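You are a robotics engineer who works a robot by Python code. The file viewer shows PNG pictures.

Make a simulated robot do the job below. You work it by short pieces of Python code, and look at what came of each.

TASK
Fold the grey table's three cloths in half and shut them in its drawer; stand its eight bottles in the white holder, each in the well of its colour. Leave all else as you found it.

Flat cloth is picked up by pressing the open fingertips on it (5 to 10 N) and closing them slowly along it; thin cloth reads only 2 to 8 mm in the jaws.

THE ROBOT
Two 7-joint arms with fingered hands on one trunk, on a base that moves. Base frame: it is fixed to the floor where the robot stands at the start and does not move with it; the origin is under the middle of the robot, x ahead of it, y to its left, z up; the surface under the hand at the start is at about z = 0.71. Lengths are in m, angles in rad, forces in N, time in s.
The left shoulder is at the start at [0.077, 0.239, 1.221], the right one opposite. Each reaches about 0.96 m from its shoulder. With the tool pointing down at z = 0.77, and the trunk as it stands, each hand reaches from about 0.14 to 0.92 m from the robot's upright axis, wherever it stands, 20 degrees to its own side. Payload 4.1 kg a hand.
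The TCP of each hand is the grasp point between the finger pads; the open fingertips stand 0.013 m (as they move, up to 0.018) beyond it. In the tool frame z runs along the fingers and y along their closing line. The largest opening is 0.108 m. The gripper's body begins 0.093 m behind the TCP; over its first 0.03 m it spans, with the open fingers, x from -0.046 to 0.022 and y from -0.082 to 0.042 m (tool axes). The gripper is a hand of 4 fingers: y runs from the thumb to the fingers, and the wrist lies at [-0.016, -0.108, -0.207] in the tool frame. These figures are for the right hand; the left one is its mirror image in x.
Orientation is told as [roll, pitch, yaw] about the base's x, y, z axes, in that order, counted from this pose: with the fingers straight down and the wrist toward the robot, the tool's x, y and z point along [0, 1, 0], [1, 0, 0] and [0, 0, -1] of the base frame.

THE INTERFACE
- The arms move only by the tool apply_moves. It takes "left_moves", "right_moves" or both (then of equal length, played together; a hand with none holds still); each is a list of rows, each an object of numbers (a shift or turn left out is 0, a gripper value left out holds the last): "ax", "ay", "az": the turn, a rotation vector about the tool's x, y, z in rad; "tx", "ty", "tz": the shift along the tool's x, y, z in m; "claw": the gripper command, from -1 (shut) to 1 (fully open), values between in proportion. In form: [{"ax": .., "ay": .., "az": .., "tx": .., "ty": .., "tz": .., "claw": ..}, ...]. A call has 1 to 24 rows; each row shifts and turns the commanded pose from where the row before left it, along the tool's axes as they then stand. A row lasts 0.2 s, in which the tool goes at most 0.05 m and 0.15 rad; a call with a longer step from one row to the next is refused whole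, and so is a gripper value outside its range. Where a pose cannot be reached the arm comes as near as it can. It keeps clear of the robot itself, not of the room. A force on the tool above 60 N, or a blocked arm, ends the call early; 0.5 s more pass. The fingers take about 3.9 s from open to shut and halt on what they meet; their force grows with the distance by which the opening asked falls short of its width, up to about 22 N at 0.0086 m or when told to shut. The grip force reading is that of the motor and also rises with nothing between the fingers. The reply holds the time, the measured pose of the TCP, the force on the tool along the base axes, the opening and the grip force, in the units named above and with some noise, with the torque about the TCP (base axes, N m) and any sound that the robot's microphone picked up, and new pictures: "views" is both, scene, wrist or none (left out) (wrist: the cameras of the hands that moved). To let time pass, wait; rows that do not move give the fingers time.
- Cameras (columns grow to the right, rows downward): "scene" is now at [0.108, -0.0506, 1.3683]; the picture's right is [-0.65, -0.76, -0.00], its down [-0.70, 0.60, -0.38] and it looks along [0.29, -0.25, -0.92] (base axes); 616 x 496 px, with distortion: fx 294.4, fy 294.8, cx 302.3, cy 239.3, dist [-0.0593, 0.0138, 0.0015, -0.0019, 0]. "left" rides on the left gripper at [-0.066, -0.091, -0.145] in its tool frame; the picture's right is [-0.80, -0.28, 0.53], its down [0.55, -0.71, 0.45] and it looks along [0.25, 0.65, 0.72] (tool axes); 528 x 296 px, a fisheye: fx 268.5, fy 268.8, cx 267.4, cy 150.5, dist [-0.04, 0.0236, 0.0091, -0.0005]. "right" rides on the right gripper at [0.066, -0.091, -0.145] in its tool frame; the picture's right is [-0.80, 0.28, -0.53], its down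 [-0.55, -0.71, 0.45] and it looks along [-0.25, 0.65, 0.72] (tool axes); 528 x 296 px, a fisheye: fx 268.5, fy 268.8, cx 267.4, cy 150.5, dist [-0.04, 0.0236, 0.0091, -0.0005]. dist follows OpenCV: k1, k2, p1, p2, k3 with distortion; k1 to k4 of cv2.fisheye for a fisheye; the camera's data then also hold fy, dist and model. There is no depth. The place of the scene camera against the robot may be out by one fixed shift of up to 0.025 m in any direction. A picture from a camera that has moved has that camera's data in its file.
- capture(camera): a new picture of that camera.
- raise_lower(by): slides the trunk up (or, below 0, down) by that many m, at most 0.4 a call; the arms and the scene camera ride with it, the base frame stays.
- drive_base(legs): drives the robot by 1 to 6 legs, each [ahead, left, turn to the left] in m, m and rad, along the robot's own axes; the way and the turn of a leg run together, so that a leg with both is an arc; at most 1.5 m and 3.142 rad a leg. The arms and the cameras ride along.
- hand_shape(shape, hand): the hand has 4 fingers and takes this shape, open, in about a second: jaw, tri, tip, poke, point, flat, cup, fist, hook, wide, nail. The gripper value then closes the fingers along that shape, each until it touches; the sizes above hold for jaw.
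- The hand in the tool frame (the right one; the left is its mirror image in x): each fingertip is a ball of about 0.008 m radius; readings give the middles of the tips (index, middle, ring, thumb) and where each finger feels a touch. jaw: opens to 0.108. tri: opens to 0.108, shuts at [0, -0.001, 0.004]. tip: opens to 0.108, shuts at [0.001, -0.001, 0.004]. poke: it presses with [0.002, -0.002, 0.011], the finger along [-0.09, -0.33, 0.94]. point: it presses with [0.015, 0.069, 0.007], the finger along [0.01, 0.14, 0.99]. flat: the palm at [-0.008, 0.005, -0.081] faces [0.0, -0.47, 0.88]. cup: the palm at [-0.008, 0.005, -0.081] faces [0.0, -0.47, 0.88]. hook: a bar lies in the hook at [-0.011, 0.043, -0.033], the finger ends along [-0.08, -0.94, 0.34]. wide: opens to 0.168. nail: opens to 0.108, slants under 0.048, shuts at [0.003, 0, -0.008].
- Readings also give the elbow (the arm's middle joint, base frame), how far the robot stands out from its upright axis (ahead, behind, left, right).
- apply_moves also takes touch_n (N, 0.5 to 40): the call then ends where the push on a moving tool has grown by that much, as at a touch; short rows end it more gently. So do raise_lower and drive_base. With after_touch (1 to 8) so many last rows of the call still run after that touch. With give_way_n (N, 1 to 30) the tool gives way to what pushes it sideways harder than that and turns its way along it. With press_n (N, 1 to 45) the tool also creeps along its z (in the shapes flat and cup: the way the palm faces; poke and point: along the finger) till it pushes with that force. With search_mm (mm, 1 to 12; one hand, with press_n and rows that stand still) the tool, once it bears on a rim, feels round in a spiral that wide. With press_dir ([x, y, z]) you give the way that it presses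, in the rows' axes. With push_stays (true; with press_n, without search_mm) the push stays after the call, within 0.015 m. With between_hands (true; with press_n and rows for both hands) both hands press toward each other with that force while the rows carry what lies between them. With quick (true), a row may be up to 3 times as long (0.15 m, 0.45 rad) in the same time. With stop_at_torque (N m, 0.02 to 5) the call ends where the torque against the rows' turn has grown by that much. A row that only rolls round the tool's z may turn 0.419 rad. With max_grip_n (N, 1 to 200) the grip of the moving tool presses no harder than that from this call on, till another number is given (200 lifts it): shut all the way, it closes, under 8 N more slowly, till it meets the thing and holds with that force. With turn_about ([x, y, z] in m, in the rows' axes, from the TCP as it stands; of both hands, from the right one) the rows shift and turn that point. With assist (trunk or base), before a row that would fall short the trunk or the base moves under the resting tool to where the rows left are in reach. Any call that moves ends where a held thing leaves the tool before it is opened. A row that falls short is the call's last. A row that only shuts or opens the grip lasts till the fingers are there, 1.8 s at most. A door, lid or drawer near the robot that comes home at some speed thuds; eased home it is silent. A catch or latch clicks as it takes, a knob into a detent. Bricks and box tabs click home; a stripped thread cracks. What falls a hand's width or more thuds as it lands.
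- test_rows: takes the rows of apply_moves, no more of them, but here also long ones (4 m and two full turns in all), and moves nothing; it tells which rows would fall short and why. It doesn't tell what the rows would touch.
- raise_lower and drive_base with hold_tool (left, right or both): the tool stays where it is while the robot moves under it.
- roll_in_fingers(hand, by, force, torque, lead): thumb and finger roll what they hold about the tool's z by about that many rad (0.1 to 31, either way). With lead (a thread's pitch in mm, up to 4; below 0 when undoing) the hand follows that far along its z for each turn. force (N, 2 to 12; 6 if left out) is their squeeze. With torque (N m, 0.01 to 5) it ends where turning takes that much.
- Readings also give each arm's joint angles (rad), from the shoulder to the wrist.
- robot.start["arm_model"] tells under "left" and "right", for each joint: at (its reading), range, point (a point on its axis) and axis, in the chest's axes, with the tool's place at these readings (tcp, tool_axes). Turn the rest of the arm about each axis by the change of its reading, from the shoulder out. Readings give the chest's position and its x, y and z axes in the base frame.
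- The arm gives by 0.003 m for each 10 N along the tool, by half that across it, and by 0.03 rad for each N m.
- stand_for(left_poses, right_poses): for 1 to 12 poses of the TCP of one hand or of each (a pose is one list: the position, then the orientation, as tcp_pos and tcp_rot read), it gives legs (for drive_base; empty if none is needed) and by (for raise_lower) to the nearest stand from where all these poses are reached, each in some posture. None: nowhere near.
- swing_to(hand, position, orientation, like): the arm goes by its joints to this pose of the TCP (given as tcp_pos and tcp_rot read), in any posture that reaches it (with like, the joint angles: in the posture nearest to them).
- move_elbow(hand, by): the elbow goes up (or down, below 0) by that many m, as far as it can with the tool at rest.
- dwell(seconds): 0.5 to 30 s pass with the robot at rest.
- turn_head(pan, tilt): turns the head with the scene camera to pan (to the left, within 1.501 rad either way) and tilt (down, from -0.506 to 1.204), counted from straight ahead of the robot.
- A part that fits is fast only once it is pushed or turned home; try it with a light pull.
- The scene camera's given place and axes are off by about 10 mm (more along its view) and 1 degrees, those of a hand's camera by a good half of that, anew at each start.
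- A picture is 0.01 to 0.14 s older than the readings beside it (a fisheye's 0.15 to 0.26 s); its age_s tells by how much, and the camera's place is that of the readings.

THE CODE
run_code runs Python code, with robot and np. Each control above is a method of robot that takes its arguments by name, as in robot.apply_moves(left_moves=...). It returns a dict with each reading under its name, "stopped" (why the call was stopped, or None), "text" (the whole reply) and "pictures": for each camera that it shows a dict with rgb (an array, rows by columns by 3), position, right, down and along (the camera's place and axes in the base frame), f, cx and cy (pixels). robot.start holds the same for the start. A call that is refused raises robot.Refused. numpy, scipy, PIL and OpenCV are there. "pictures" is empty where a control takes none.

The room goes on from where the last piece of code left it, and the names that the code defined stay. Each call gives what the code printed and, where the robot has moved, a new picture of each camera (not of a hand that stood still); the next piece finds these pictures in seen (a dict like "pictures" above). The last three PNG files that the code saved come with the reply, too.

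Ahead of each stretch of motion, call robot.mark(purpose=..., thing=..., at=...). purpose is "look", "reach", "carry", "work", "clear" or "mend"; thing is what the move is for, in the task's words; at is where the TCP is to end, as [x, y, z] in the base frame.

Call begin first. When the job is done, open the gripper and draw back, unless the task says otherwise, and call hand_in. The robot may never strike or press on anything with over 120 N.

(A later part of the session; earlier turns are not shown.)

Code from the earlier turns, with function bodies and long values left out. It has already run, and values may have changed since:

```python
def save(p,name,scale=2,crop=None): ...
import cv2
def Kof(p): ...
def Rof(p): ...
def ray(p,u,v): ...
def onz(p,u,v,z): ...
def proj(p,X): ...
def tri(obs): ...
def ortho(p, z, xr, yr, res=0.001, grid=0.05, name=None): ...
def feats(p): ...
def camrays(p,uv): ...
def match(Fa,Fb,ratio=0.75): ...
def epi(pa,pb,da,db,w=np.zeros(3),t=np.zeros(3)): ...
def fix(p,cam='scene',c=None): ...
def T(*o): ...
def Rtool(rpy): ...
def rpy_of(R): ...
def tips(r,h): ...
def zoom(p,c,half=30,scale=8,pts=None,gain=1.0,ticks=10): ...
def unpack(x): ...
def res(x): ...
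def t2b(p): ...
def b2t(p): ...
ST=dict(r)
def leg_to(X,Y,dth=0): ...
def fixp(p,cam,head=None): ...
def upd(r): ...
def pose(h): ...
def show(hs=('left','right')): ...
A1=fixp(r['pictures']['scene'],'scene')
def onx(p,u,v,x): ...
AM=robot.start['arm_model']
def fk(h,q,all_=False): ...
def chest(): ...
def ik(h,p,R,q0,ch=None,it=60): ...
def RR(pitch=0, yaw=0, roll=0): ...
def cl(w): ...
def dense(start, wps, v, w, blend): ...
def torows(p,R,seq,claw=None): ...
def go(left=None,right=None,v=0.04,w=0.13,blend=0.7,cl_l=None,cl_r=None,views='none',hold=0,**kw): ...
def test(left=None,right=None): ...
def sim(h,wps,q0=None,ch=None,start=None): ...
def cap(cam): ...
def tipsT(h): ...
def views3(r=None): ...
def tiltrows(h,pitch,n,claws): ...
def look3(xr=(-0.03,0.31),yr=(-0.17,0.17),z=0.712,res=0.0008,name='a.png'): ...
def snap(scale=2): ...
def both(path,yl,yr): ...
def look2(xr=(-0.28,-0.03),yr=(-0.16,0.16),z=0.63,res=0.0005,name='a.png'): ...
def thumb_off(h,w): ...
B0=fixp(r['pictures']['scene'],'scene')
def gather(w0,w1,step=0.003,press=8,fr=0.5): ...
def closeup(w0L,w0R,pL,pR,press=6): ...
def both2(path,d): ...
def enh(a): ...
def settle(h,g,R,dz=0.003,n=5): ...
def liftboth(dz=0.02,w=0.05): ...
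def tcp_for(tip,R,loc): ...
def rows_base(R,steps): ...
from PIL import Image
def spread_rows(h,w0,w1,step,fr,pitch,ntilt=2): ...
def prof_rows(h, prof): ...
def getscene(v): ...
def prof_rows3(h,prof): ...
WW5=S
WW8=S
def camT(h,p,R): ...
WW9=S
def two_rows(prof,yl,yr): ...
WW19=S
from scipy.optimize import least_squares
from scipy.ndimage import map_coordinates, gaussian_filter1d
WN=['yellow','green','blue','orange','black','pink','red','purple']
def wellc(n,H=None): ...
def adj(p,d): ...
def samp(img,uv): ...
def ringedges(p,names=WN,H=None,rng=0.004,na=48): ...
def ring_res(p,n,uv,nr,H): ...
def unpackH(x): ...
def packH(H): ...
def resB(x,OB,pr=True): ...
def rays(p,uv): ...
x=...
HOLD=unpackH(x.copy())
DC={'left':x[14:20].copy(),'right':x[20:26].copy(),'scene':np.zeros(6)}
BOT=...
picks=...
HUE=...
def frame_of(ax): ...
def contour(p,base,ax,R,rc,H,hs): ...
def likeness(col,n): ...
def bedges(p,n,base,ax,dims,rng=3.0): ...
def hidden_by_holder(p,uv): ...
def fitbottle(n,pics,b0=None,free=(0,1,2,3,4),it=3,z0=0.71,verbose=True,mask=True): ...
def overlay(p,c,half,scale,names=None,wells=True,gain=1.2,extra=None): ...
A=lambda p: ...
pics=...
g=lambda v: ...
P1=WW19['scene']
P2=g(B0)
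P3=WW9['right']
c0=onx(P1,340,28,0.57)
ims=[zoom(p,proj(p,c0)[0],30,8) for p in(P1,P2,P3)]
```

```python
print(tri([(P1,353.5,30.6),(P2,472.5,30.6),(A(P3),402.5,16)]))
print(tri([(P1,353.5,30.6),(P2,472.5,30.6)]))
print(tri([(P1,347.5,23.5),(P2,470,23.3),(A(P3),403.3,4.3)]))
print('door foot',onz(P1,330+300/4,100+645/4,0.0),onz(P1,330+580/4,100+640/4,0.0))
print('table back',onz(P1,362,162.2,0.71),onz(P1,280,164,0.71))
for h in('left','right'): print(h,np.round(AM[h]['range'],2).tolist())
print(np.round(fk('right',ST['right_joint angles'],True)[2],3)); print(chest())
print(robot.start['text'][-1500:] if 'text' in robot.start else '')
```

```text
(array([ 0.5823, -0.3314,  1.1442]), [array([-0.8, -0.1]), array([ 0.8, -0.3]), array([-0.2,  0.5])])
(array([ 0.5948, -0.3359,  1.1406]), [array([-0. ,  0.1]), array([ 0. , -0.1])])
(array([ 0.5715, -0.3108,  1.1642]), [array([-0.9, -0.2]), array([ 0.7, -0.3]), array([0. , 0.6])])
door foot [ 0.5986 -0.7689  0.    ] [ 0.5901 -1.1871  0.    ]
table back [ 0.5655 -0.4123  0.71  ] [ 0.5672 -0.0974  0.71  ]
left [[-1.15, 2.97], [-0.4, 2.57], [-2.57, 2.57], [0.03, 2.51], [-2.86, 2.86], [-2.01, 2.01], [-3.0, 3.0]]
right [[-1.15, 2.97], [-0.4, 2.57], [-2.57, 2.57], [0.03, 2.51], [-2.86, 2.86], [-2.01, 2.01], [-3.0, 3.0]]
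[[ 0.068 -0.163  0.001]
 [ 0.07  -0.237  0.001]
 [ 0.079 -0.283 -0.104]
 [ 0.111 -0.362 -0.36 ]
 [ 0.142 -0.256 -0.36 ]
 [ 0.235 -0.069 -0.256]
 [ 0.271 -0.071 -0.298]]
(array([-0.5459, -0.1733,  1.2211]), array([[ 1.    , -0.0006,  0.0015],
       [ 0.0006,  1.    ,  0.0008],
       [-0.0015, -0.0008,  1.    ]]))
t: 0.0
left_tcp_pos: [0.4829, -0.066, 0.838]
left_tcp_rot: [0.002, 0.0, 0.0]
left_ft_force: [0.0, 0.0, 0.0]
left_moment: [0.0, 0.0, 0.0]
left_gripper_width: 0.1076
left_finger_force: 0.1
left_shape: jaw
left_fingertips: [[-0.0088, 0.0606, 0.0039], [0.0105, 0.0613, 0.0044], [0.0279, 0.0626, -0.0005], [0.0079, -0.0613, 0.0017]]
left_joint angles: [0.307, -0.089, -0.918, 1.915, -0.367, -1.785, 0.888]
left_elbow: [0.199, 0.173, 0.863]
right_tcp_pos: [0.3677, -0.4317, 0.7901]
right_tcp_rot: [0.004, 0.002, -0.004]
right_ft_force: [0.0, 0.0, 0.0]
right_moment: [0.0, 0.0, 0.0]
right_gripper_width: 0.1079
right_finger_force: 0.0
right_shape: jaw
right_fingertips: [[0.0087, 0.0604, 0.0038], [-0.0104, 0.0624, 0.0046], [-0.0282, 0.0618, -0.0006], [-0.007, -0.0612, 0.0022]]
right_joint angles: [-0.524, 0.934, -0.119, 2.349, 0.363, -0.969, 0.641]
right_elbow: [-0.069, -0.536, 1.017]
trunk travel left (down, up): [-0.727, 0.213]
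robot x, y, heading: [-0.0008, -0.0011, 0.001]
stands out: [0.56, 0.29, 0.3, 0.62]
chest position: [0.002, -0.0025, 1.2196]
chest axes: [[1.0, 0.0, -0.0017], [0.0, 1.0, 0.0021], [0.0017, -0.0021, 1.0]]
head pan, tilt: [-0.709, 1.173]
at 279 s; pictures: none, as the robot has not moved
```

```python
print(np.round(RR(0,0,40),2))
c0,Rc0=chest()
def chk(base,poses,q0,dz=0):
    ch=(np.array([base[0]+0.0015,base[1],c0[2]+dz]),np.eye(3)); q=np.array(q0)
    for nm,p,R in poses:
        q,e,el=ik('right',p,R,q,ch,it=200); P,Rr,pts,axs=fk('right',q,True)
        print('%-8s err %.4f'%(nm,e),np.round(q,2),'el',np.round(el,2),'wr',np.round(ch[0]+pts[5],2),'ax6',np.round(axs[5],2))
sg=1 if RR(0,0,40)[1,2]>0 else -1
poses=[('ready',np.array([0.2,-0.2,0.87]),RR(0))]
for n in['red','black','green','orange','purple','yellow','pink','blue']:
    R=RR(0,0,40*sg) if n in('yellow','pink') else RR(0,0)
    b=BOT[n]; z=0.71+b[4]-0.009
    poses+=[(n,np.array([b[0],b[1],z]),R),(n+' w',np.r_[wellc(n)[:2],z+0.04],R)]
for base in[(-0.27,0.0),(-0.29,-0.04)]:
    print(base); chk(base,poses,ST['right_joint angles'])
HL=[(np.array([-0.29,0.012,0.748]),RR(22)),(np.array([-0.352,0.0,0.683]),RR(38)),(np.array([-0.324,0.0,0.6425]),RR(40))]
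test(left=HL+[(np.array([-0.03,0.0,0.6434]),RR(40))])
```

```text
[[ 0.    1.    0.  ]
 [ 0.77  0.    0.64]
 [ 0.64  0.   -0.77]]
(-0.27, 0.0)
ready    err 0.0000 [ 0.2   0.63 -0.67  2.44  0.13 -1.71  0.95] el [-0.1  -0.44  0.91] wr [ 0.09 -0.22  1.08] ax6 [ 0.65 -0.58  0.49]
red      err 0.0002 [ 0.72  0.44 -0.67  1.2   0.38 -1.03  0.69] el [ 0.09 -0.35  0.98] wr [ 0.41 -0.24  0.98] ax6 [ 0.51 -0.77  0.38]
red w    err 0.0001 [ 0.28  0.75 -0.52  1.98  0.37 -1.27  0.77] el [-0.07 -0.48  0.95] wr [ 0.22 -0.32  1.02] ax6 [ 0.56 -0.72  0.42]
black    err 0.0001 [ 0.58  0.49 -0.66  1.41  0.32 -1.1   0.74] el [ 0.04 -0.38  0.95] wr [ 0.35 -0.24  0.97] ax6 [ 0.54 -0.74  0.41]
black w  err 0.0001 [ 0.37  0.51 -0.69  1.94  0.15 -1.42  0.89] el [-0.03 -0.4   0.91] wr [ 0.22 -0.19  1.01] ax6 [ 0.62 -0.63  0.47]
green    err 0.0000 [ 0.67  0.62 -0.6   1.2   0.57 -0.96  0.5 ] el [ 0.06 -0.41  1.  ] wr [ 0.4  -0.36  0.99] ax6 [ 0.39 -0.88  0.29]
green w  err 0.0000 [ 0.48  0.62 -0.61  1.8   0.34 -1.31  0.8 ] el [ 0.   -0.43  0.95] wr [ 0.29 -0.26  1.03] ax6 [ 0.57 -0.7   0.43]
orange   err 0.0001 [ 0.72  0.54 -0.64  1.2   0.49 -1.01  0.6 ] el [ 0.08 -0.38  1.  ] wr [ 0.41 -0.3   0.99] ax6 [ 0.45 -0.83  0.34]
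orange w err 0.0000 [ 0.4   0.83 -0.49  1.75  0.55 -1.15  0.64] el [-0.03 -0.5   0.99] wr [ 0.29 -0.39  1.03] ax6 [ 0.48 -0.8   0.36]
purple   err 0.0000 [ 0.49  0.39 -0.82  1.82  0.1  -1.46  0.99] el [ 0.01 -0.34  0.91] wr [ 0.24 -0.11  1.  ] ax6 [ 0.67 -0.55  0.5 ]
purple w err 0.0000 [ 0.25  0.91 -0.45  1.98  0.52 -1.19  0.73] el [-0.09 -0.53  0.99] wr [ 0.22 -0.39  1.04] ax6 [ 0.53 -0.74  0.4 ]
yellow   err 0.0000 [ 0.44  0.27 -0.59  1.64  0.44 -0.91  1.  ] el [-0.   -0.31  0.9 ] wr [ 0.29 -0.14  0.95] ax6 [ 0.67 -0.74  0.04]
yellow w err 0.0000 [ 0.38  0.62 -0.43  1.8   0.84 -0.91  0.84] el [-0.03 -0.44  0.94] wr [ 0.29 -0.32  0.99] ax6 [ 0.59 -0.8  -0.09]
pink     err 0.0001 [ 0.63  0.26 -0.59  1.34  0.61 -0.8   0.9 ] el [ 0.06 -0.29  0.94] wr [ 0.37 -0.15  0.95] ax6 [ 0.63 -0.78 -0.04]
pink w   err 0.0002 [ 0.19  0.79 -0.36  1.97  0.94 -0.86  0.81] el [-0.1  -0.5   0.96] wr [ 0.22 -0.39  0.99] ax6 [ 0.58 -0.81 -0.11]
blue     err 0.0001 [ 0.83  0.43 -0.8   1.27  0.41 -1.15  0.85] el [ 0.11 -0.33  1.01] wr [ 0.41 -0.17  1.03] ax6 [ 0.6  -0.66  0.45]
blue w   err 0.0000 [ 0.5   0.83 -0.61  1.86  0.52 -1.26  0.82] el [-0.   -0.49  1.01] wr [ 0.29 -0.32  1.07] ax6 [ 0.58 -0.68  0.44]
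(-0.29, -0.04)
ready    err 0.0000 [ 0.32  0.6  -0.78  2.37  0.12 -1.74  1.04] el [-0.07 -0.47  0.92] wr [ 0.09 -0.22  1.08] ax6 [ 0.69 -0.51  0.52]
red      err 0.0000 [ 0.81  0.38 -0.76  1.08  0.4  -0.99  0.75] el [ 0.09 -0.36  1.  ] wr [ 0.41 -0.24  0.98] ax6 [ 0.55 -0.73  0.41]
red w    err 0.0001 [ 0.38  0.73 -0.63  1.93  0.34 -1.29  0.86] el [-0.06 -0.51  0.96] wr [ 0.22 -0.32  1.02] ax6 [ 0.61 -0.65  0.46]
black    err 0.0001 [ 0.67  0.44 -0.75  1.32  0.32 -1.08  0.82] el [ 0.05 -0.39  0.97] wr [ 0.35 -0.24  0.97] ax6 [ 0.58 -0.68  0.44]
black w  err 0.0001 [ 0.47  0.48 -0.78  1.86  0.15 -1.43  0.97] el [-0.02 -0.42  0.92] wr [ 0.22 -0.19  1.01] ax6 [ 0.66 -0.56  0.5 ]
green    err 0.0000 [ 0.75  0.57 -0.7   1.13  0.57 -0.93  0.58] el [ 0.07 -0.43  1.01] wr [ 0.4  -0.36  0.99] ax6 [ 0.44 -0.84  0.33]
green w  err 0.0000 [ 0.57  0.58 -0.71  1.72  0.33 -1.31  0.88] el [ 0.01 -0.45  0.96] wr [ 0.29 -0.26  1.03] ax6 [ 0.62 -0.64  0.46]
orange   err 0.0000 [ 0.8   0.49 -0.73  1.11  0.5  -0.97  0.67] el [ 0.09 -0.4   1.01] wr [ 0.41 -0.3   0.99] ax6 [ 0.49 -0.79  0.37]
orange w err 0.0000 [ 0.49  0.8  -0.6   1.72  0.52 -1.16  0.73] el [-0.02 -0.52  1.  ] wr [ 0.29 -0.39  1.03] ax6 [ 0.53 -0.74  0.4 ]
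purple   err 0.0000 [ 0.59  0.34 -0.89  1.72  0.12 -1.45  1.07] el [ 0.02 -0.36  0.93] wr [ 0.24 -0.11  1.  ] ax6 [ 0.7  -0.48  0.53]
purple w err 0.0000 [ 0.36  0.88 -0.57  1.95  0.48 -1.22  0.82] el [-0.07 -0.55  1.  ] wr [ 0.22 -0.39  1.04] ax6 [ 0.58 -0.68  0.44]
yellow   err 0.0000 [ 0.53  0.22 -0.66  1.52  0.41 -0.86  1.07] el [ 0.   -0.32  0.91] wr [ 0.29 -0.14  0.95] ax6 [ 0.7  -0.71  0.1 ]
yellow w err 0.0000 [ 0.46  0.58 -0.53  1.74  0.77 -0.88  0.92] el [-0.02 -0.46  0.94] wr [ 0.29 -0.32  0.99] ax6 [ 0.64 -0.77 -0.02]
pink     err 0.0001 [ 0.72  0.2  -0.65  1.2   0.6  -0.73  0.95] el [ 0.06 -0.3   0.96] wr [ 0.37 -0.15  0.95] ax6 [ 0.65 -0.76  0.  ]
pink w   err 0.0000 [ 0.28  0.75 -0.46  1.93  0.85 -0.86  0.9 ] el [-0.09 -0.52  0.95] wr [ 0.22 -0.39  0.99] ax6 [ 0.63 -0.78 -0.04]
blue     err 0.0000 [ 0.92  0.35 -0.86  1.13  0.42 -1.1   0.88] el [ 0.11 -0.33  1.02] wr [ 0.41 -0.17  1.03] ax6 [ 0.62 -0.64  0.46]
blue w   err 0.0000 [ 0.59  0.77 -0.69  1.8   0.49 -1.28  0.87] el [ 0.01 -0.51  1.01] wr [ 0.29 -0.32  1.07] ax6 [ 0.61 -0.64  0.46]
every row is in reach
left fingertips at the last pose, as now bent (base frame): [[0.231, -0.215, 0.687], [0.146, -0.161, 0.684], [0.145, -0.144, 0.688], [0.189, -0.198, 0.688]]
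at 279 s; pictures: scene
```

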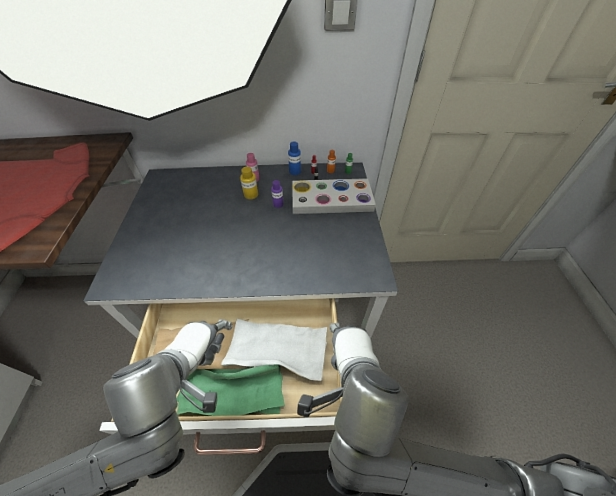

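```python
robot.mark(purpose='reach',thing='drawer',at=list(t2b(HL[-1][0])))
upd(robot.hand_shape(shape='jaw',hand='left')); upd(robot.hand_shape(shape='tip',hand='right'))
print(ST['right_fingertips'],ST['right_gripper_width'])
HR=[(np.array([-0.16,-0.29,0.83]),RR(2,-2)),(np.array([-0.10,-0.34,0.87]),RR(3,0))]
r=go(left=HL[:2],right=HR,v=[0.018,0.016],w=0.07,cl_l=cl(0.03),cl_r=cl(0.034),hold=1); show()
print(ST['right_fingertips'],ST['right_gripper_width'])
S=snap(); D0=S
print(np.round(tipsT('left'),4))
pts=proj(A(S['left']),np.array([[-0.326,y,0.646] for y in(-0.06,-0.04,-0.02,0,0.02)]))
Image.fromarray(zoom(S['left'],(330,180),(130,110),4,pts=pts)).save('a.png')
```

```text
[[0.0, 0.0618, 0.0032], [-0.0101, -0.0041, -0.0522], [-0.0267, -0.0075, -0.0613], [-0.0084, -0.0553, 0.0038]] 0.1058
t 285.1 stopped: None | base [-0.5474 -0.1733] 0.0034 chest z 1.2212
  left [-0.351  -0.0004  0.6823] rpy [ 0.002 -0.663  0.002] F [ 0.9  0.6 -0.3] w 0.0302 g 0.0 elb [-0.662  0.278  0.956] q [-0.538, 0.705, -1.098, 1.759, -1.806, -1.112, 2.192]
  right [-0.0999 -0.3405  0.8699] rpy [ 0.004 -0.047 -0.006] F [-0.3 -1.4 -0.3] w 0.0337 g 0.1 elb [-0.367 -0.615  0.913] q [0.232, 0.63, -0.855, 2.484, -0.019, -1.749, 1.073]
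[[0.0, 0.0246, 0.0042], [-0.0102, -0.004, -0.0504], [-0.0264, -0.0079, -0.0602], [-0.0017, -0.0261, 0.0036]] 0.0337
[[-0.3319 -0.0095  0.693 ]
 [-0.3304  0.0088  0.6937]
 [-0.3333  0.0272  0.6966]
 [-0.3686  0.0002  0.6657]]
at 285 s; pictures: scene, right, left, b.png, c.png, a.png
```

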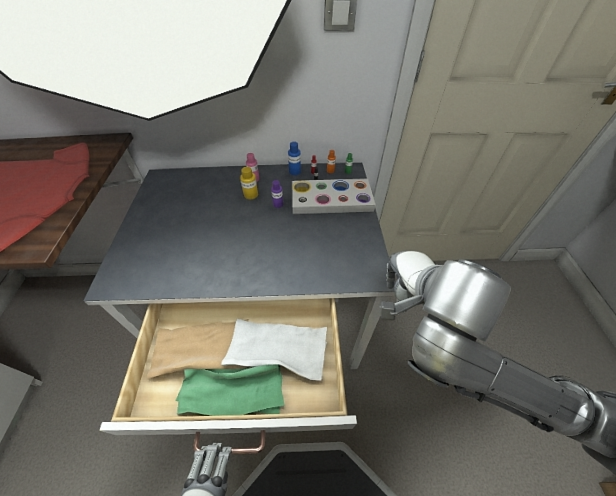

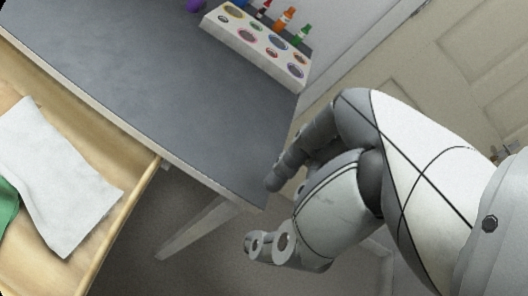

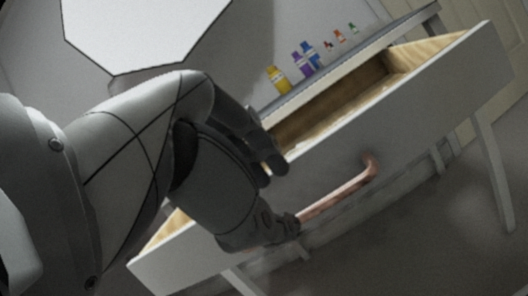

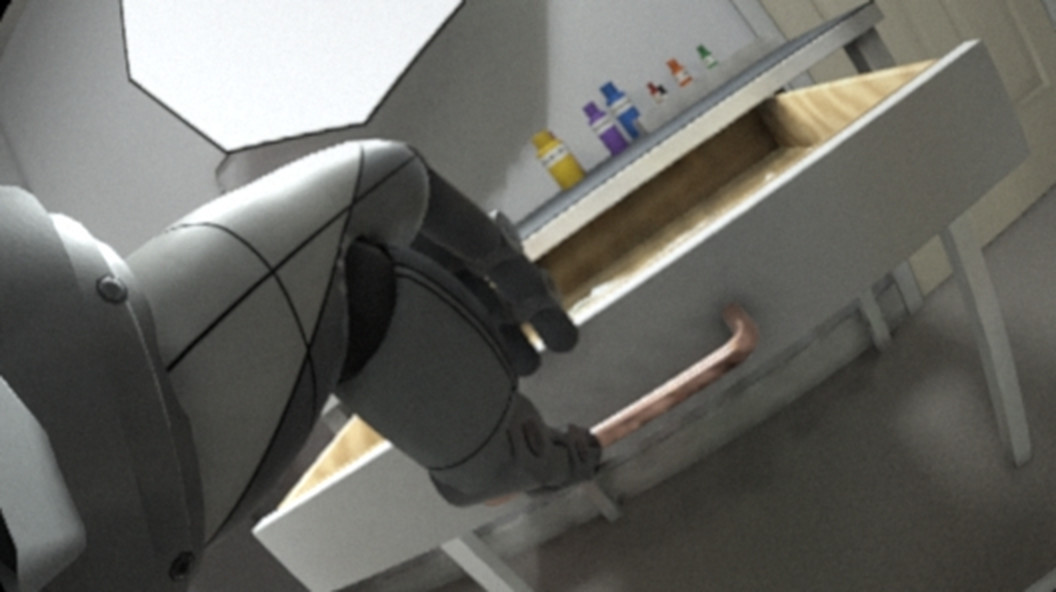

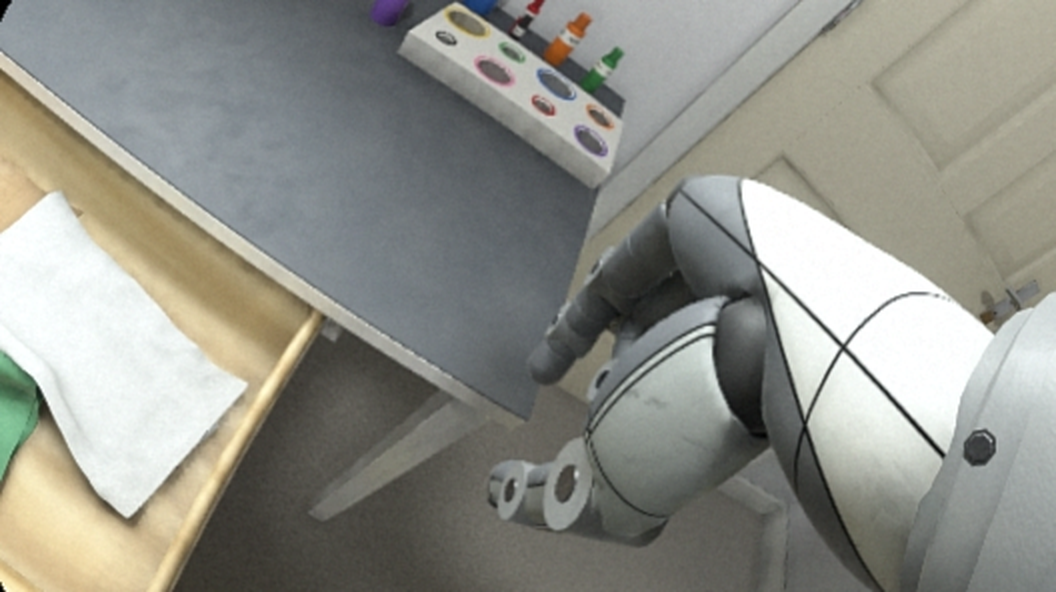

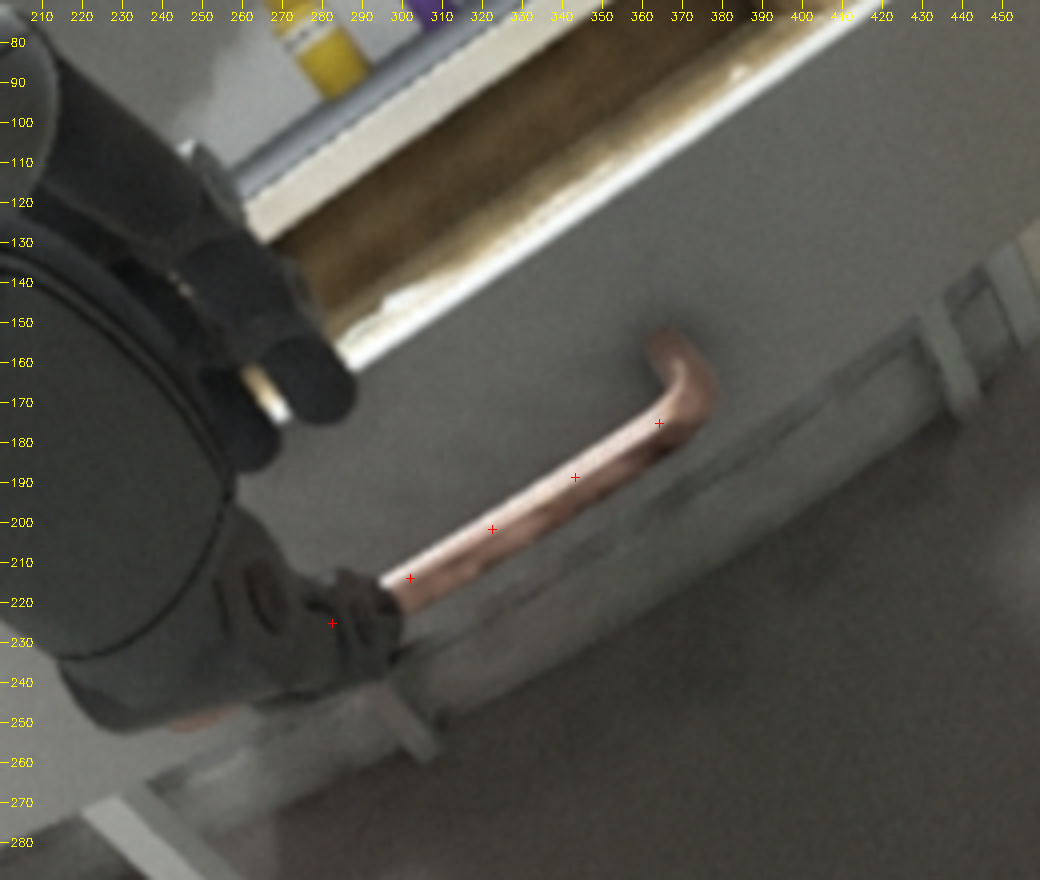

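```python
r=go(left=[(np.array([-0.324,0.0,0.642]),RR(40))],v=0.014,blend=0.5); show(['left'])
r=upd(robot.apply_moves(left_moves=[dict(claw=-1.0)])); show(['left'])
if abs(ST['left_gripper_width']-0.009)<0.006 and np.linalg.norm(ST['left_ft_force'])<15:
    robot.mark(purpose='work',thing='drawer',at=list(t2b(np.array([-0.0295,0,0.6434]))))
    p,R=pose('left')
    r=go(left=[(np.array([-0.044,p[1],p[2]+0.0008]),RR(40))],v=0.024,blend=1.2); show(['left'])
    print(r['text'][:600])
```

```text
t 286.7 stopped: None | base [-0.5474 -0.1733] 0.0034 chest z 1.2212
  left [-0.3238  0.0005  0.6422] rpy [-0.    -0.705  0.004] F [-1.4 -0.9  0.1] w 0.0302 g 0.0 elb [-0.636  0.263  0.93 ] q [-0.452, 0.646, -1.091, 1.593, -1.834, -1.124, 2.3]
t 288.8 stopped: None | base [-0.5474 -0.1733] 0.0034 chest z 1.2211
  left [-0.322   0.0007  0.6401] rpy [ 0.002 -0.702 -0.001] F [ 4.  -0.7  0.5] w 0.0 g 22.4 elb [-0.635  0.263  0.929] q [-0.449, 0.644, -1.091, 1.59, -1.833, -1.121, 2.3]
  > left_touch: [[-0.0079, 0.0054, -0.0026], [0.0084, 0.0035, -0.0016], [0.0273, 0.0055, -0.0029], [-0.0007, -0.004, -0.0034]]
at 289 s; pictures: scene, left
```

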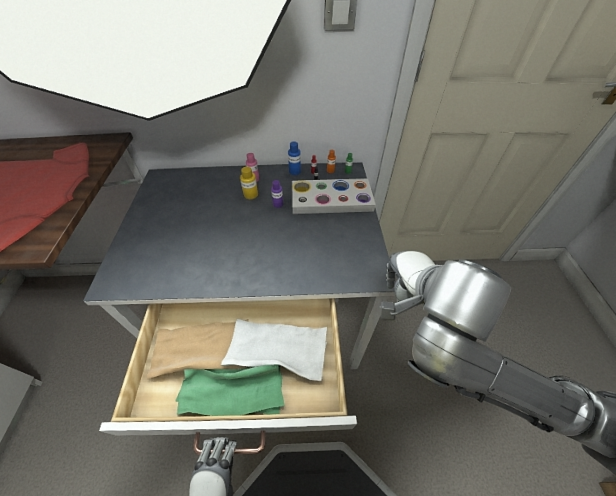

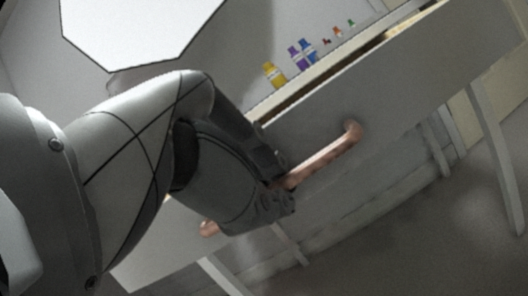

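```python
robot.mark(purpose='work',thing='drawer',at=list(t2b(np.array([-0.0285,0,0.642]))))
p,R=pose('left')
r=go(left=[(np.array([-0.044,p[1],0.6415]),RR(40))],v=0.022,blend=1.2); show(['left'])
print(r['text'][:700])
```

```text
t 292.7 stopped: None | base [-0.5474 -0.1733] 0.0034 chest z 1.2211
  left [-0.0503  0.001   0.6375] rpy [ 0.007 -0.702 -0.005] F [-11.9   1.3 -14.5] w 0.0056 g 22.1 elb [-0.476  0.23   0.874] q [-0.044, 0.506, -0.894, 1.419, -1.508, -0.785, 2.142]
  > left_touch: [-, -, -, [-0.0014, -0.0102, -0.0101]]
t: 292.7
left_tcp_pos: [0.1652, -0.179, 0.6375]
left_tcp_rot: [0.007, -0.702, -0.304]
left_ft_force: [-11.0, 4.8, -14.5]
left_moment: [-0.25, -0.55, -0.14]
left_gripper_width: 0.0056
left_finger_force: 22.1
left_shape: jaw
left_fingertips: [[-0.009, -0.0006, -0.0003], [0.01, -0.0034, 0.0007], [0.027, 0.0035, -0.0023], [-0.0009, -0.0114, 0.0003]]
left_touch: [-, -, -, [-0.0014, -0.0102, -0.0101]]
left_joint angles: [-0.044, 0.506, -0.894, 1.419, -1.508, -0.785, 2.142]
left_elbow: [-0.174, 0.165, 0.874]
right_tcp_pos: [0.0173, -0.4908, 0.8699]
right_tcp_rot: [0.003, -0.047, -0.297]
right_ft_force: [-0.1, 0.5, 0.4]
right_moment: [0.19, 0.21, 0.06]
right_gripper_width: 0.0337
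right_finger_force:
at 293 s; pictures: scene, left
```

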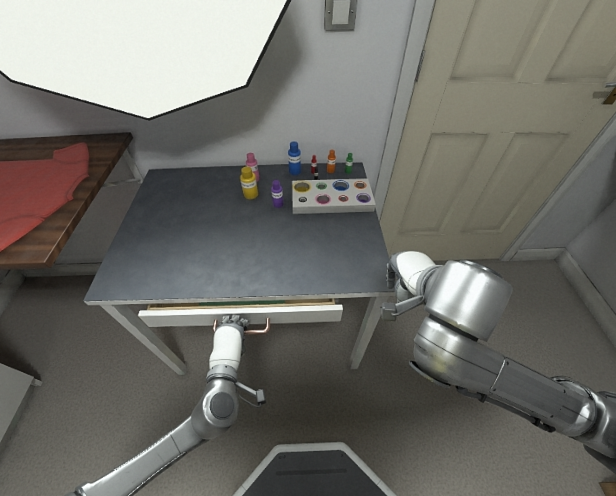

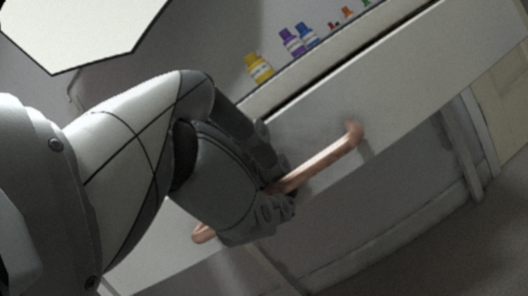

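```python
p,R=pose('left')
r=upd(robot.apply_moves(left_moves=rows_base(R,[(0.0045,0,-0.0003)]*5+[(0.003,0,0)]*7),touch_n=8,views='both')); show(['left'])
print([l for l in r['text'].split('\n') if 'sound' in l or 'stop' in l])
S=snap()
Image.fromarray(zoom(S['scene'],(240,305),(130,35),5)).save('a.png')
```

```text
t 295.8 stopped: stopped in row 12 (left hand): the force on the tool changed by as much as was asked; the commanded pose now lies on the row's line, as far along as the tool got | base [-0.5473 -0.1732] 0.0034 chest z 1.221
  left [-0.0118  0.0007  0.6342] rpy [ 0.005 -0.712 -0.006] F [-3.7  1.2 -7.7] w 0.0074 g 22.4 elb [-0.443  0.223  0.873] q [0.038, 0.489, -0.899, 1.335, -1.494, -0.768, 2.18]
  > left_touch: [-, -, -, [-0.0017, -0.0082, -0.0099]]
  > heard: thud
  > stopped in row 12 (left hand): the force on the tool changed by as much as was asked; the commanded pose now lies on the row's line, as far along as the tool got
["stopped in row 12 (left hand): the force on the tool changed by as much as was asked; the commanded pose now lies on the row's line, as far along as the tool got"]
at 296 s; pictures: scene, left, b.png, c.png, a.png
```

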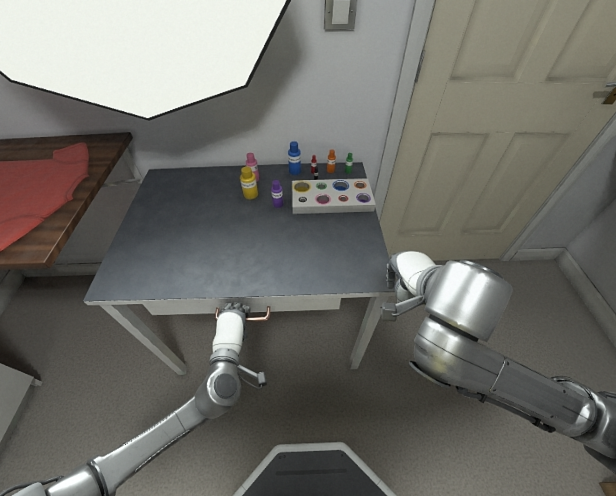

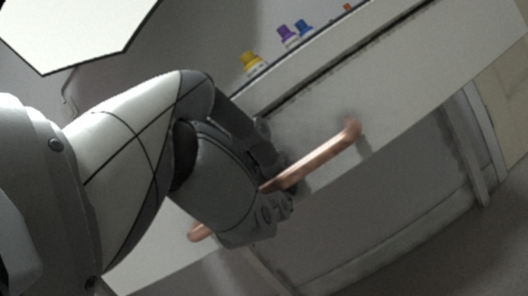

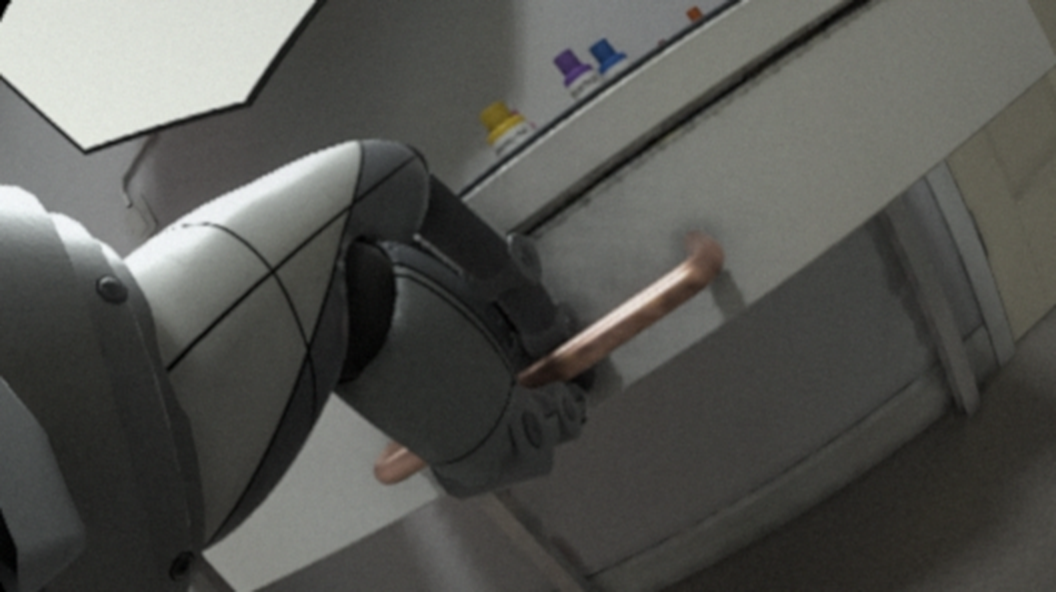

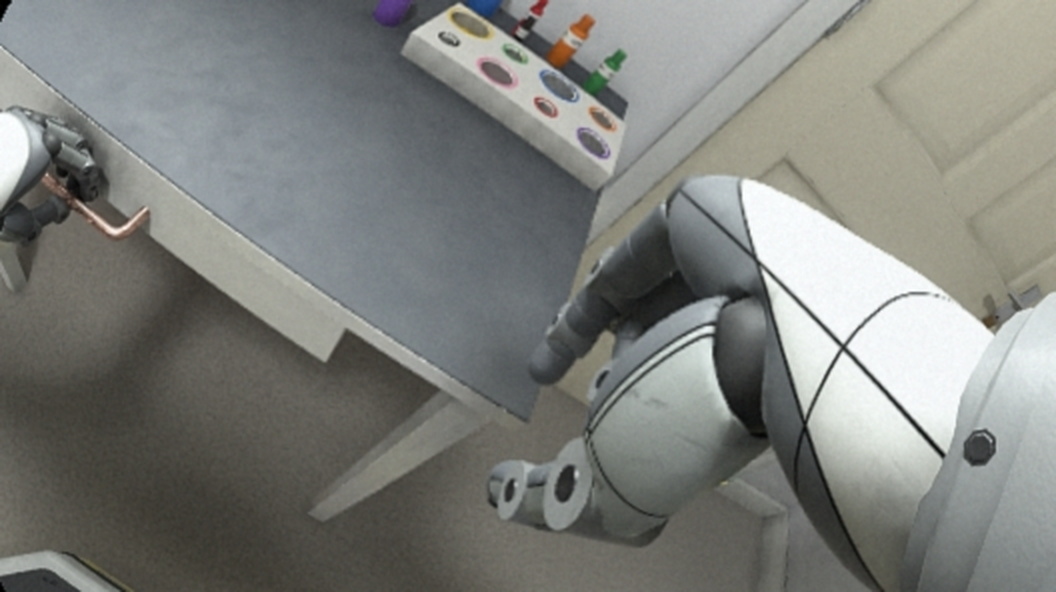

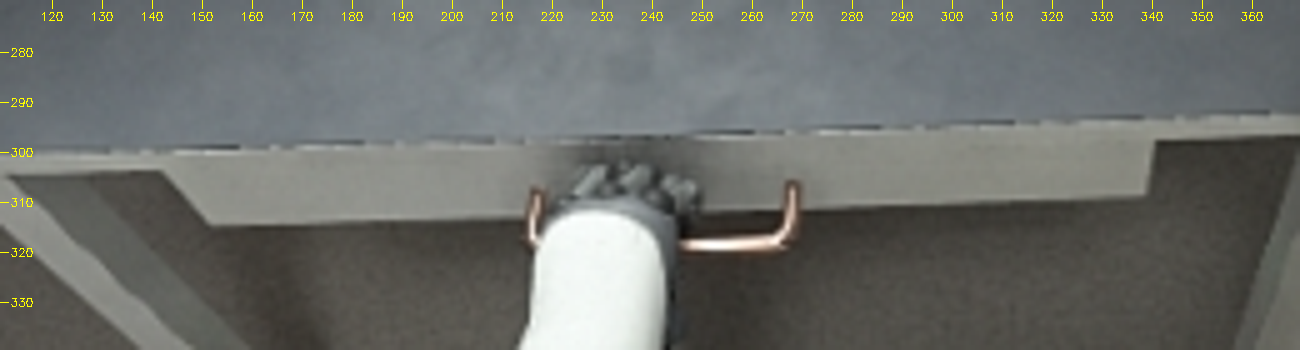

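```python
p=S['scene']
print('bar',onz(p,255,318.3,0.646),'edge',onz(p,300,294.7,0.71),onz(p,150,300,0.71))
p0=WW19['scene']; print('edge before',onz(p0,300,294.7,0.71))
Image.fromarray(np.vstack([ortho(q,0.646,(-0.08,0.06),(-0.3,0.3),0.0006,0.02) for q in(g(A1),p,A(S['right']))])).save('a.png')
Image.fromarray(np.vstack([ortho(q,0.71,(-0.04,0.06),(-0.45,0.3),0.0006,0.02) for q in(p0,p)])).save('b.png')
print(tipsT('left'))
print(tri([(A(S['left']),358,131),(A(S['right']),59,118),(p,268,317.5)]))
```

```text
bar [-0.0291 -0.0386  0.646 ] edge [ 0.0016 -0.1608  0.71  ] [-0.0013  0.2268  0.71  ]
edge before [ 0.0012 -0.1603  0.71  ]
[[-0.0103 -0.0085  0.6343]
 [-0.0129  0.0104  0.6334]
 [-0.0106  0.0277  0.6383]
 [-0.0198 -0.0003  0.6307]]
(array([-0.0277, -0.0708,  0.6435]), [array([ 0.3, -1.6]), array([1. , 0.4]), array([-0.9,  0.4])])
at 296 s; pictures: a.png, b.png
```

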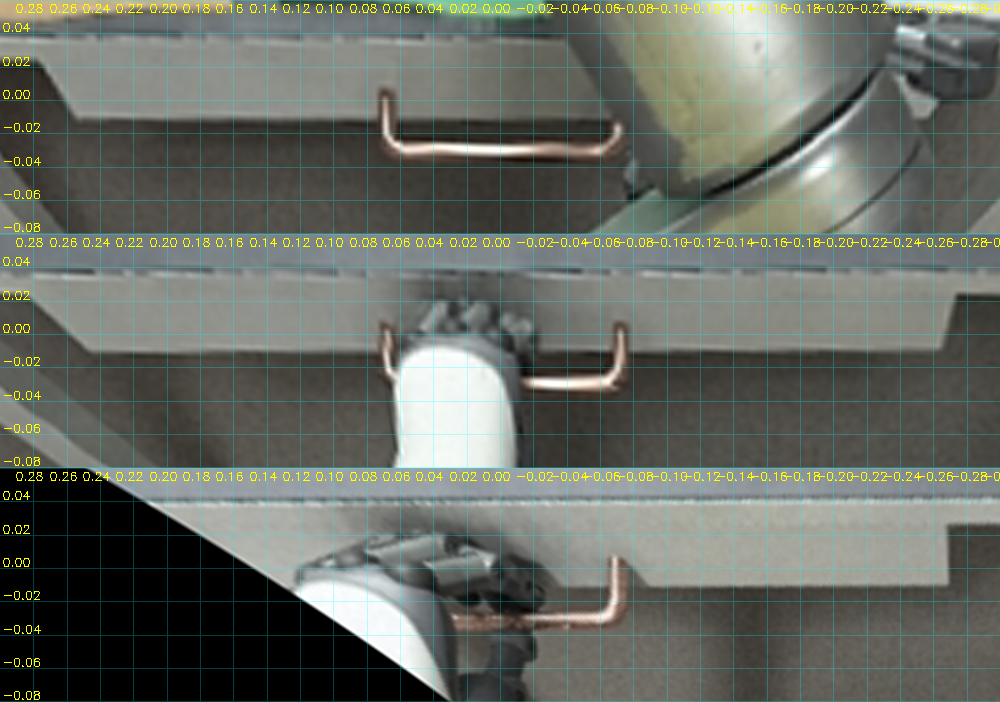

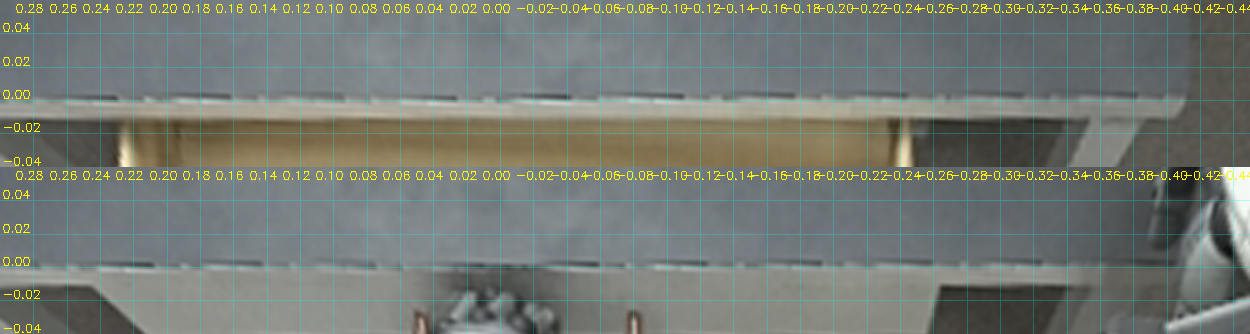

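```python
RLp=RR(35,-40); eL=np.array([-0.165,0.065,0.84])
robot.mark(purpose='clear',thing='drawer',at=list(t2b(eL)))
p,R=pose('left')
prof=[(-0.014,0.6335,0.012),(-0.017,0.6335,0.016),(-0.020,0.635,0.02),(-0.024,0.638,0.024),(-0.028,0.642,0.028),(-0.033,0.647,0.03),(-0.039,0.654,0.03)]
rows=torows(p,R,[(np.array([x_,p[1],z_]),RR(40)) for x_,z_,w_ in prof],[cl(w_) for x_,z_,w_ in prof])
st=(np.array([-0.039,p[1],0.654]),RR(40))
D=dense({'left':st},{'left':[(np.array([-0.075,0.003,0.70]),RR(40)),(eL,RLp)]},[0.018,0.025],0.09,0.6)['left']
rows+=torows(*st,D); print(len(rows))
r=upd(robot.apply_moves(left_moves=rows)); show(['left'])
p=cap('scene'); print('bar',onz(p,255,318.3,0.646))
Image.fromarray(zoom(p,(240,305),(130,35),5)).save('a.png')
```

```text
20
t 301.5 stopped: None | base [-0.5474 -0.1733] 0.0034 chest z 1.2202
  left [-0.1628  0.0643  0.8437] rpy [-0.007 -0.607 -0.691] F [-1.2  0.6 -2.4] w 0.0305 g 0.1 elb [-0.474  0.438  1.13 ] q [-0.082, 1.396, -0.81, 2.129, -1.841, -0.302, 2.751]
bar [-0.0299 -0.0382  0.646 ]
at 302 s; pictures: scene, left, a.png
```

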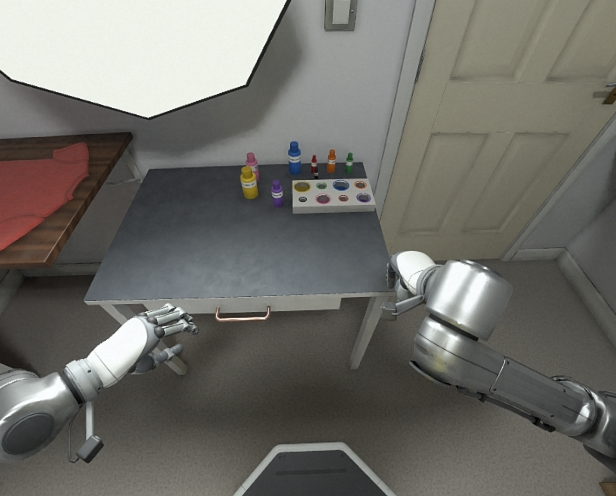

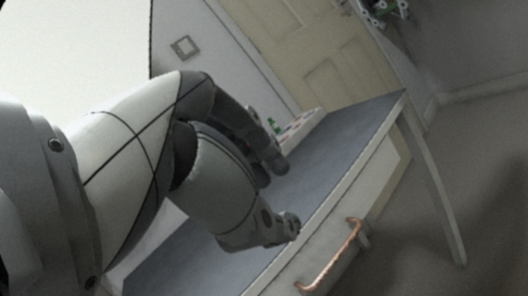

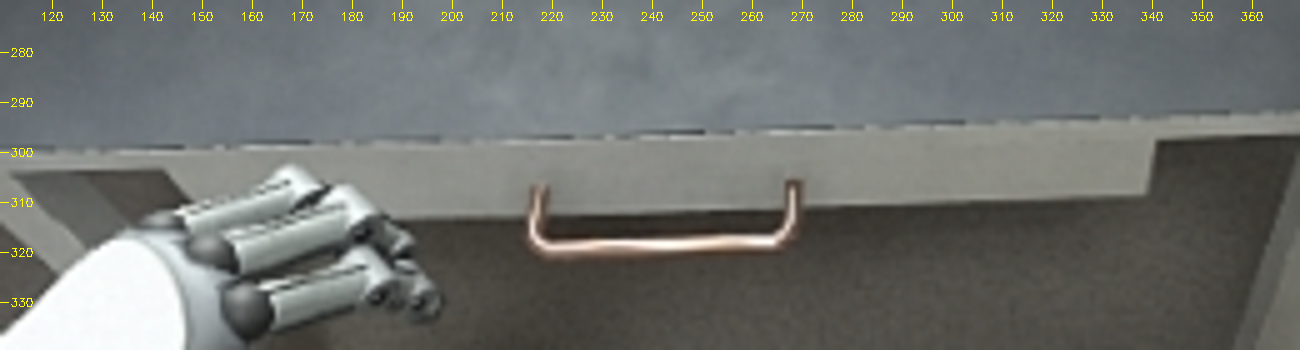

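```python
ims=[]
for nm in ['H1','H2','H3','H4','H5','B0']:
    q=g(globals()[nm]); im=np.ascontiguousarray(np.asarray(q['rgb']).astype(np.uint8)); tf=(lambda X:np.array(X)) if 'raw' in q else t2b
    for X,c_ in(([-0.217,0.571,1.13],(255,0,0)),([-0.217,0.571,0.0],(0,255,0)),([-0.06,0.33,0.95],(0,0,255))):
        Xb=tf(np.array(X))
        if (Xb-np.array(q['position']))@np.array(q['along'])>0.1:
            u,v=proj(q,Xb)[0]
            if abs(u)<2000 and abs(v)<2000: cv2.circle(im,(int(u),int(v)),6,c_,2)
    ims.append(cv2.resize(im,(462,372)))
Image.fromarray(np.vstack([np.hstack(ims[:3]),np.hstack(ims[3:])])).save('a.png')
print(ST['stands out'], leg_to(-0.29,-0.04))
print([np.round(onz(p,u,v,0.0),2) for u,v in((182,374),(356,368))],[np.round(onz(p,u,v,0.25),2) for u,v in((278,444),(343,443))])
```

```text
[0.5, 0.29, 0.69, 0.52] [0.25767296487041985, 0.13283835781050435, -0.003400000000000014]
[array([0.02, 0.38, 0.  ]), array([ 0.02, -0.4 ,  0.  ])] [array([-0.28, -0.07,  0.25]), array([-0.28, -0.28,  0.25])]
at 302 s; pictures: a.png
```

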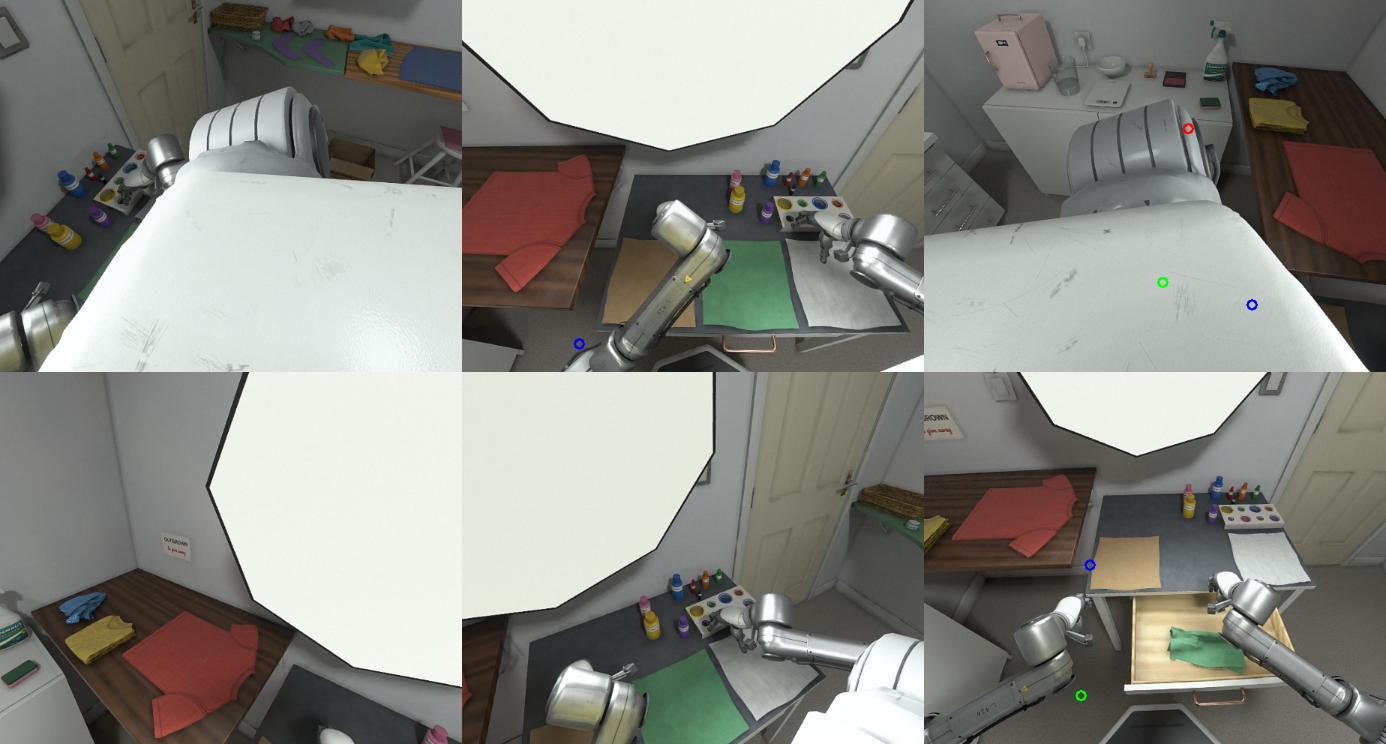

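```python
robot.mark(purpose='reach',thing='red bottle',at=list(t2b(np.array([BOT['red'][0],BOT['red'][1],0.776]))))
r=upd(robot.drive_base(legs=[leg_to(-0.29,-0.04)])); show()
S=snap(); E0=S
for k in('scene','left','right'):
    e=ringedges(A(S[k])); print(k,{n:len(v) for n,v in e.items()})
Image.fromarray(overlay(A(S['right']),proj(A(S['right']),[0.42,-0.24,0.76])[0],(130,85),5)).save('c.png')
Image.fromarray(overlay(A(S['left']),proj(A(S['left']),[0.42,-0.24,0.76])[0],(70,60),7)).save('b.png')
Image.fromarray(overlay(A(S['scene']),proj(A(S['scene']),[0.42,-0.2,0.76])[0],(100,60),6)).save('a.png')
```

```text
t 304.1 stopped: None | base [-0.2904 -0.0398] 0.0014 chest z 1.2202
  left [0.0931 0.1998 0.8437] rpy [-0.007 -0.607 -0.689] F [-0.9  1.7 -1.2] w 0.0305 g 0.1 elb [-0.219  0.574  1.13 ] q [-0.082, 1.396, -0.81, 2.129, -1.843, -0.302, 2.751]
  right [ 0.1568 -0.2045  0.8702] rpy [ 0.003 -0.047  0.004] F [-0.5 -0.1  1. ] w 0.0337 g 0.1 elb [-0.11  -0.481  0.913] q [0.232, 0.634, -0.853, 2.491, -0.014, -1.747, 1.068]
scene {'yellow': 9, 'green': 31, 'blue': 30, 'orange': 25, 'black': 46, 'pink': 13}
left {'orange': 12, 'black': 24, 'pink': 8, 'red': 17}
right {'yellow': 23, 'green': 47, 'black': 48, 'pink': 11, 'red': 11}
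at 304 s; pictures: scene, right, left, c.png, b.png, a.png
```

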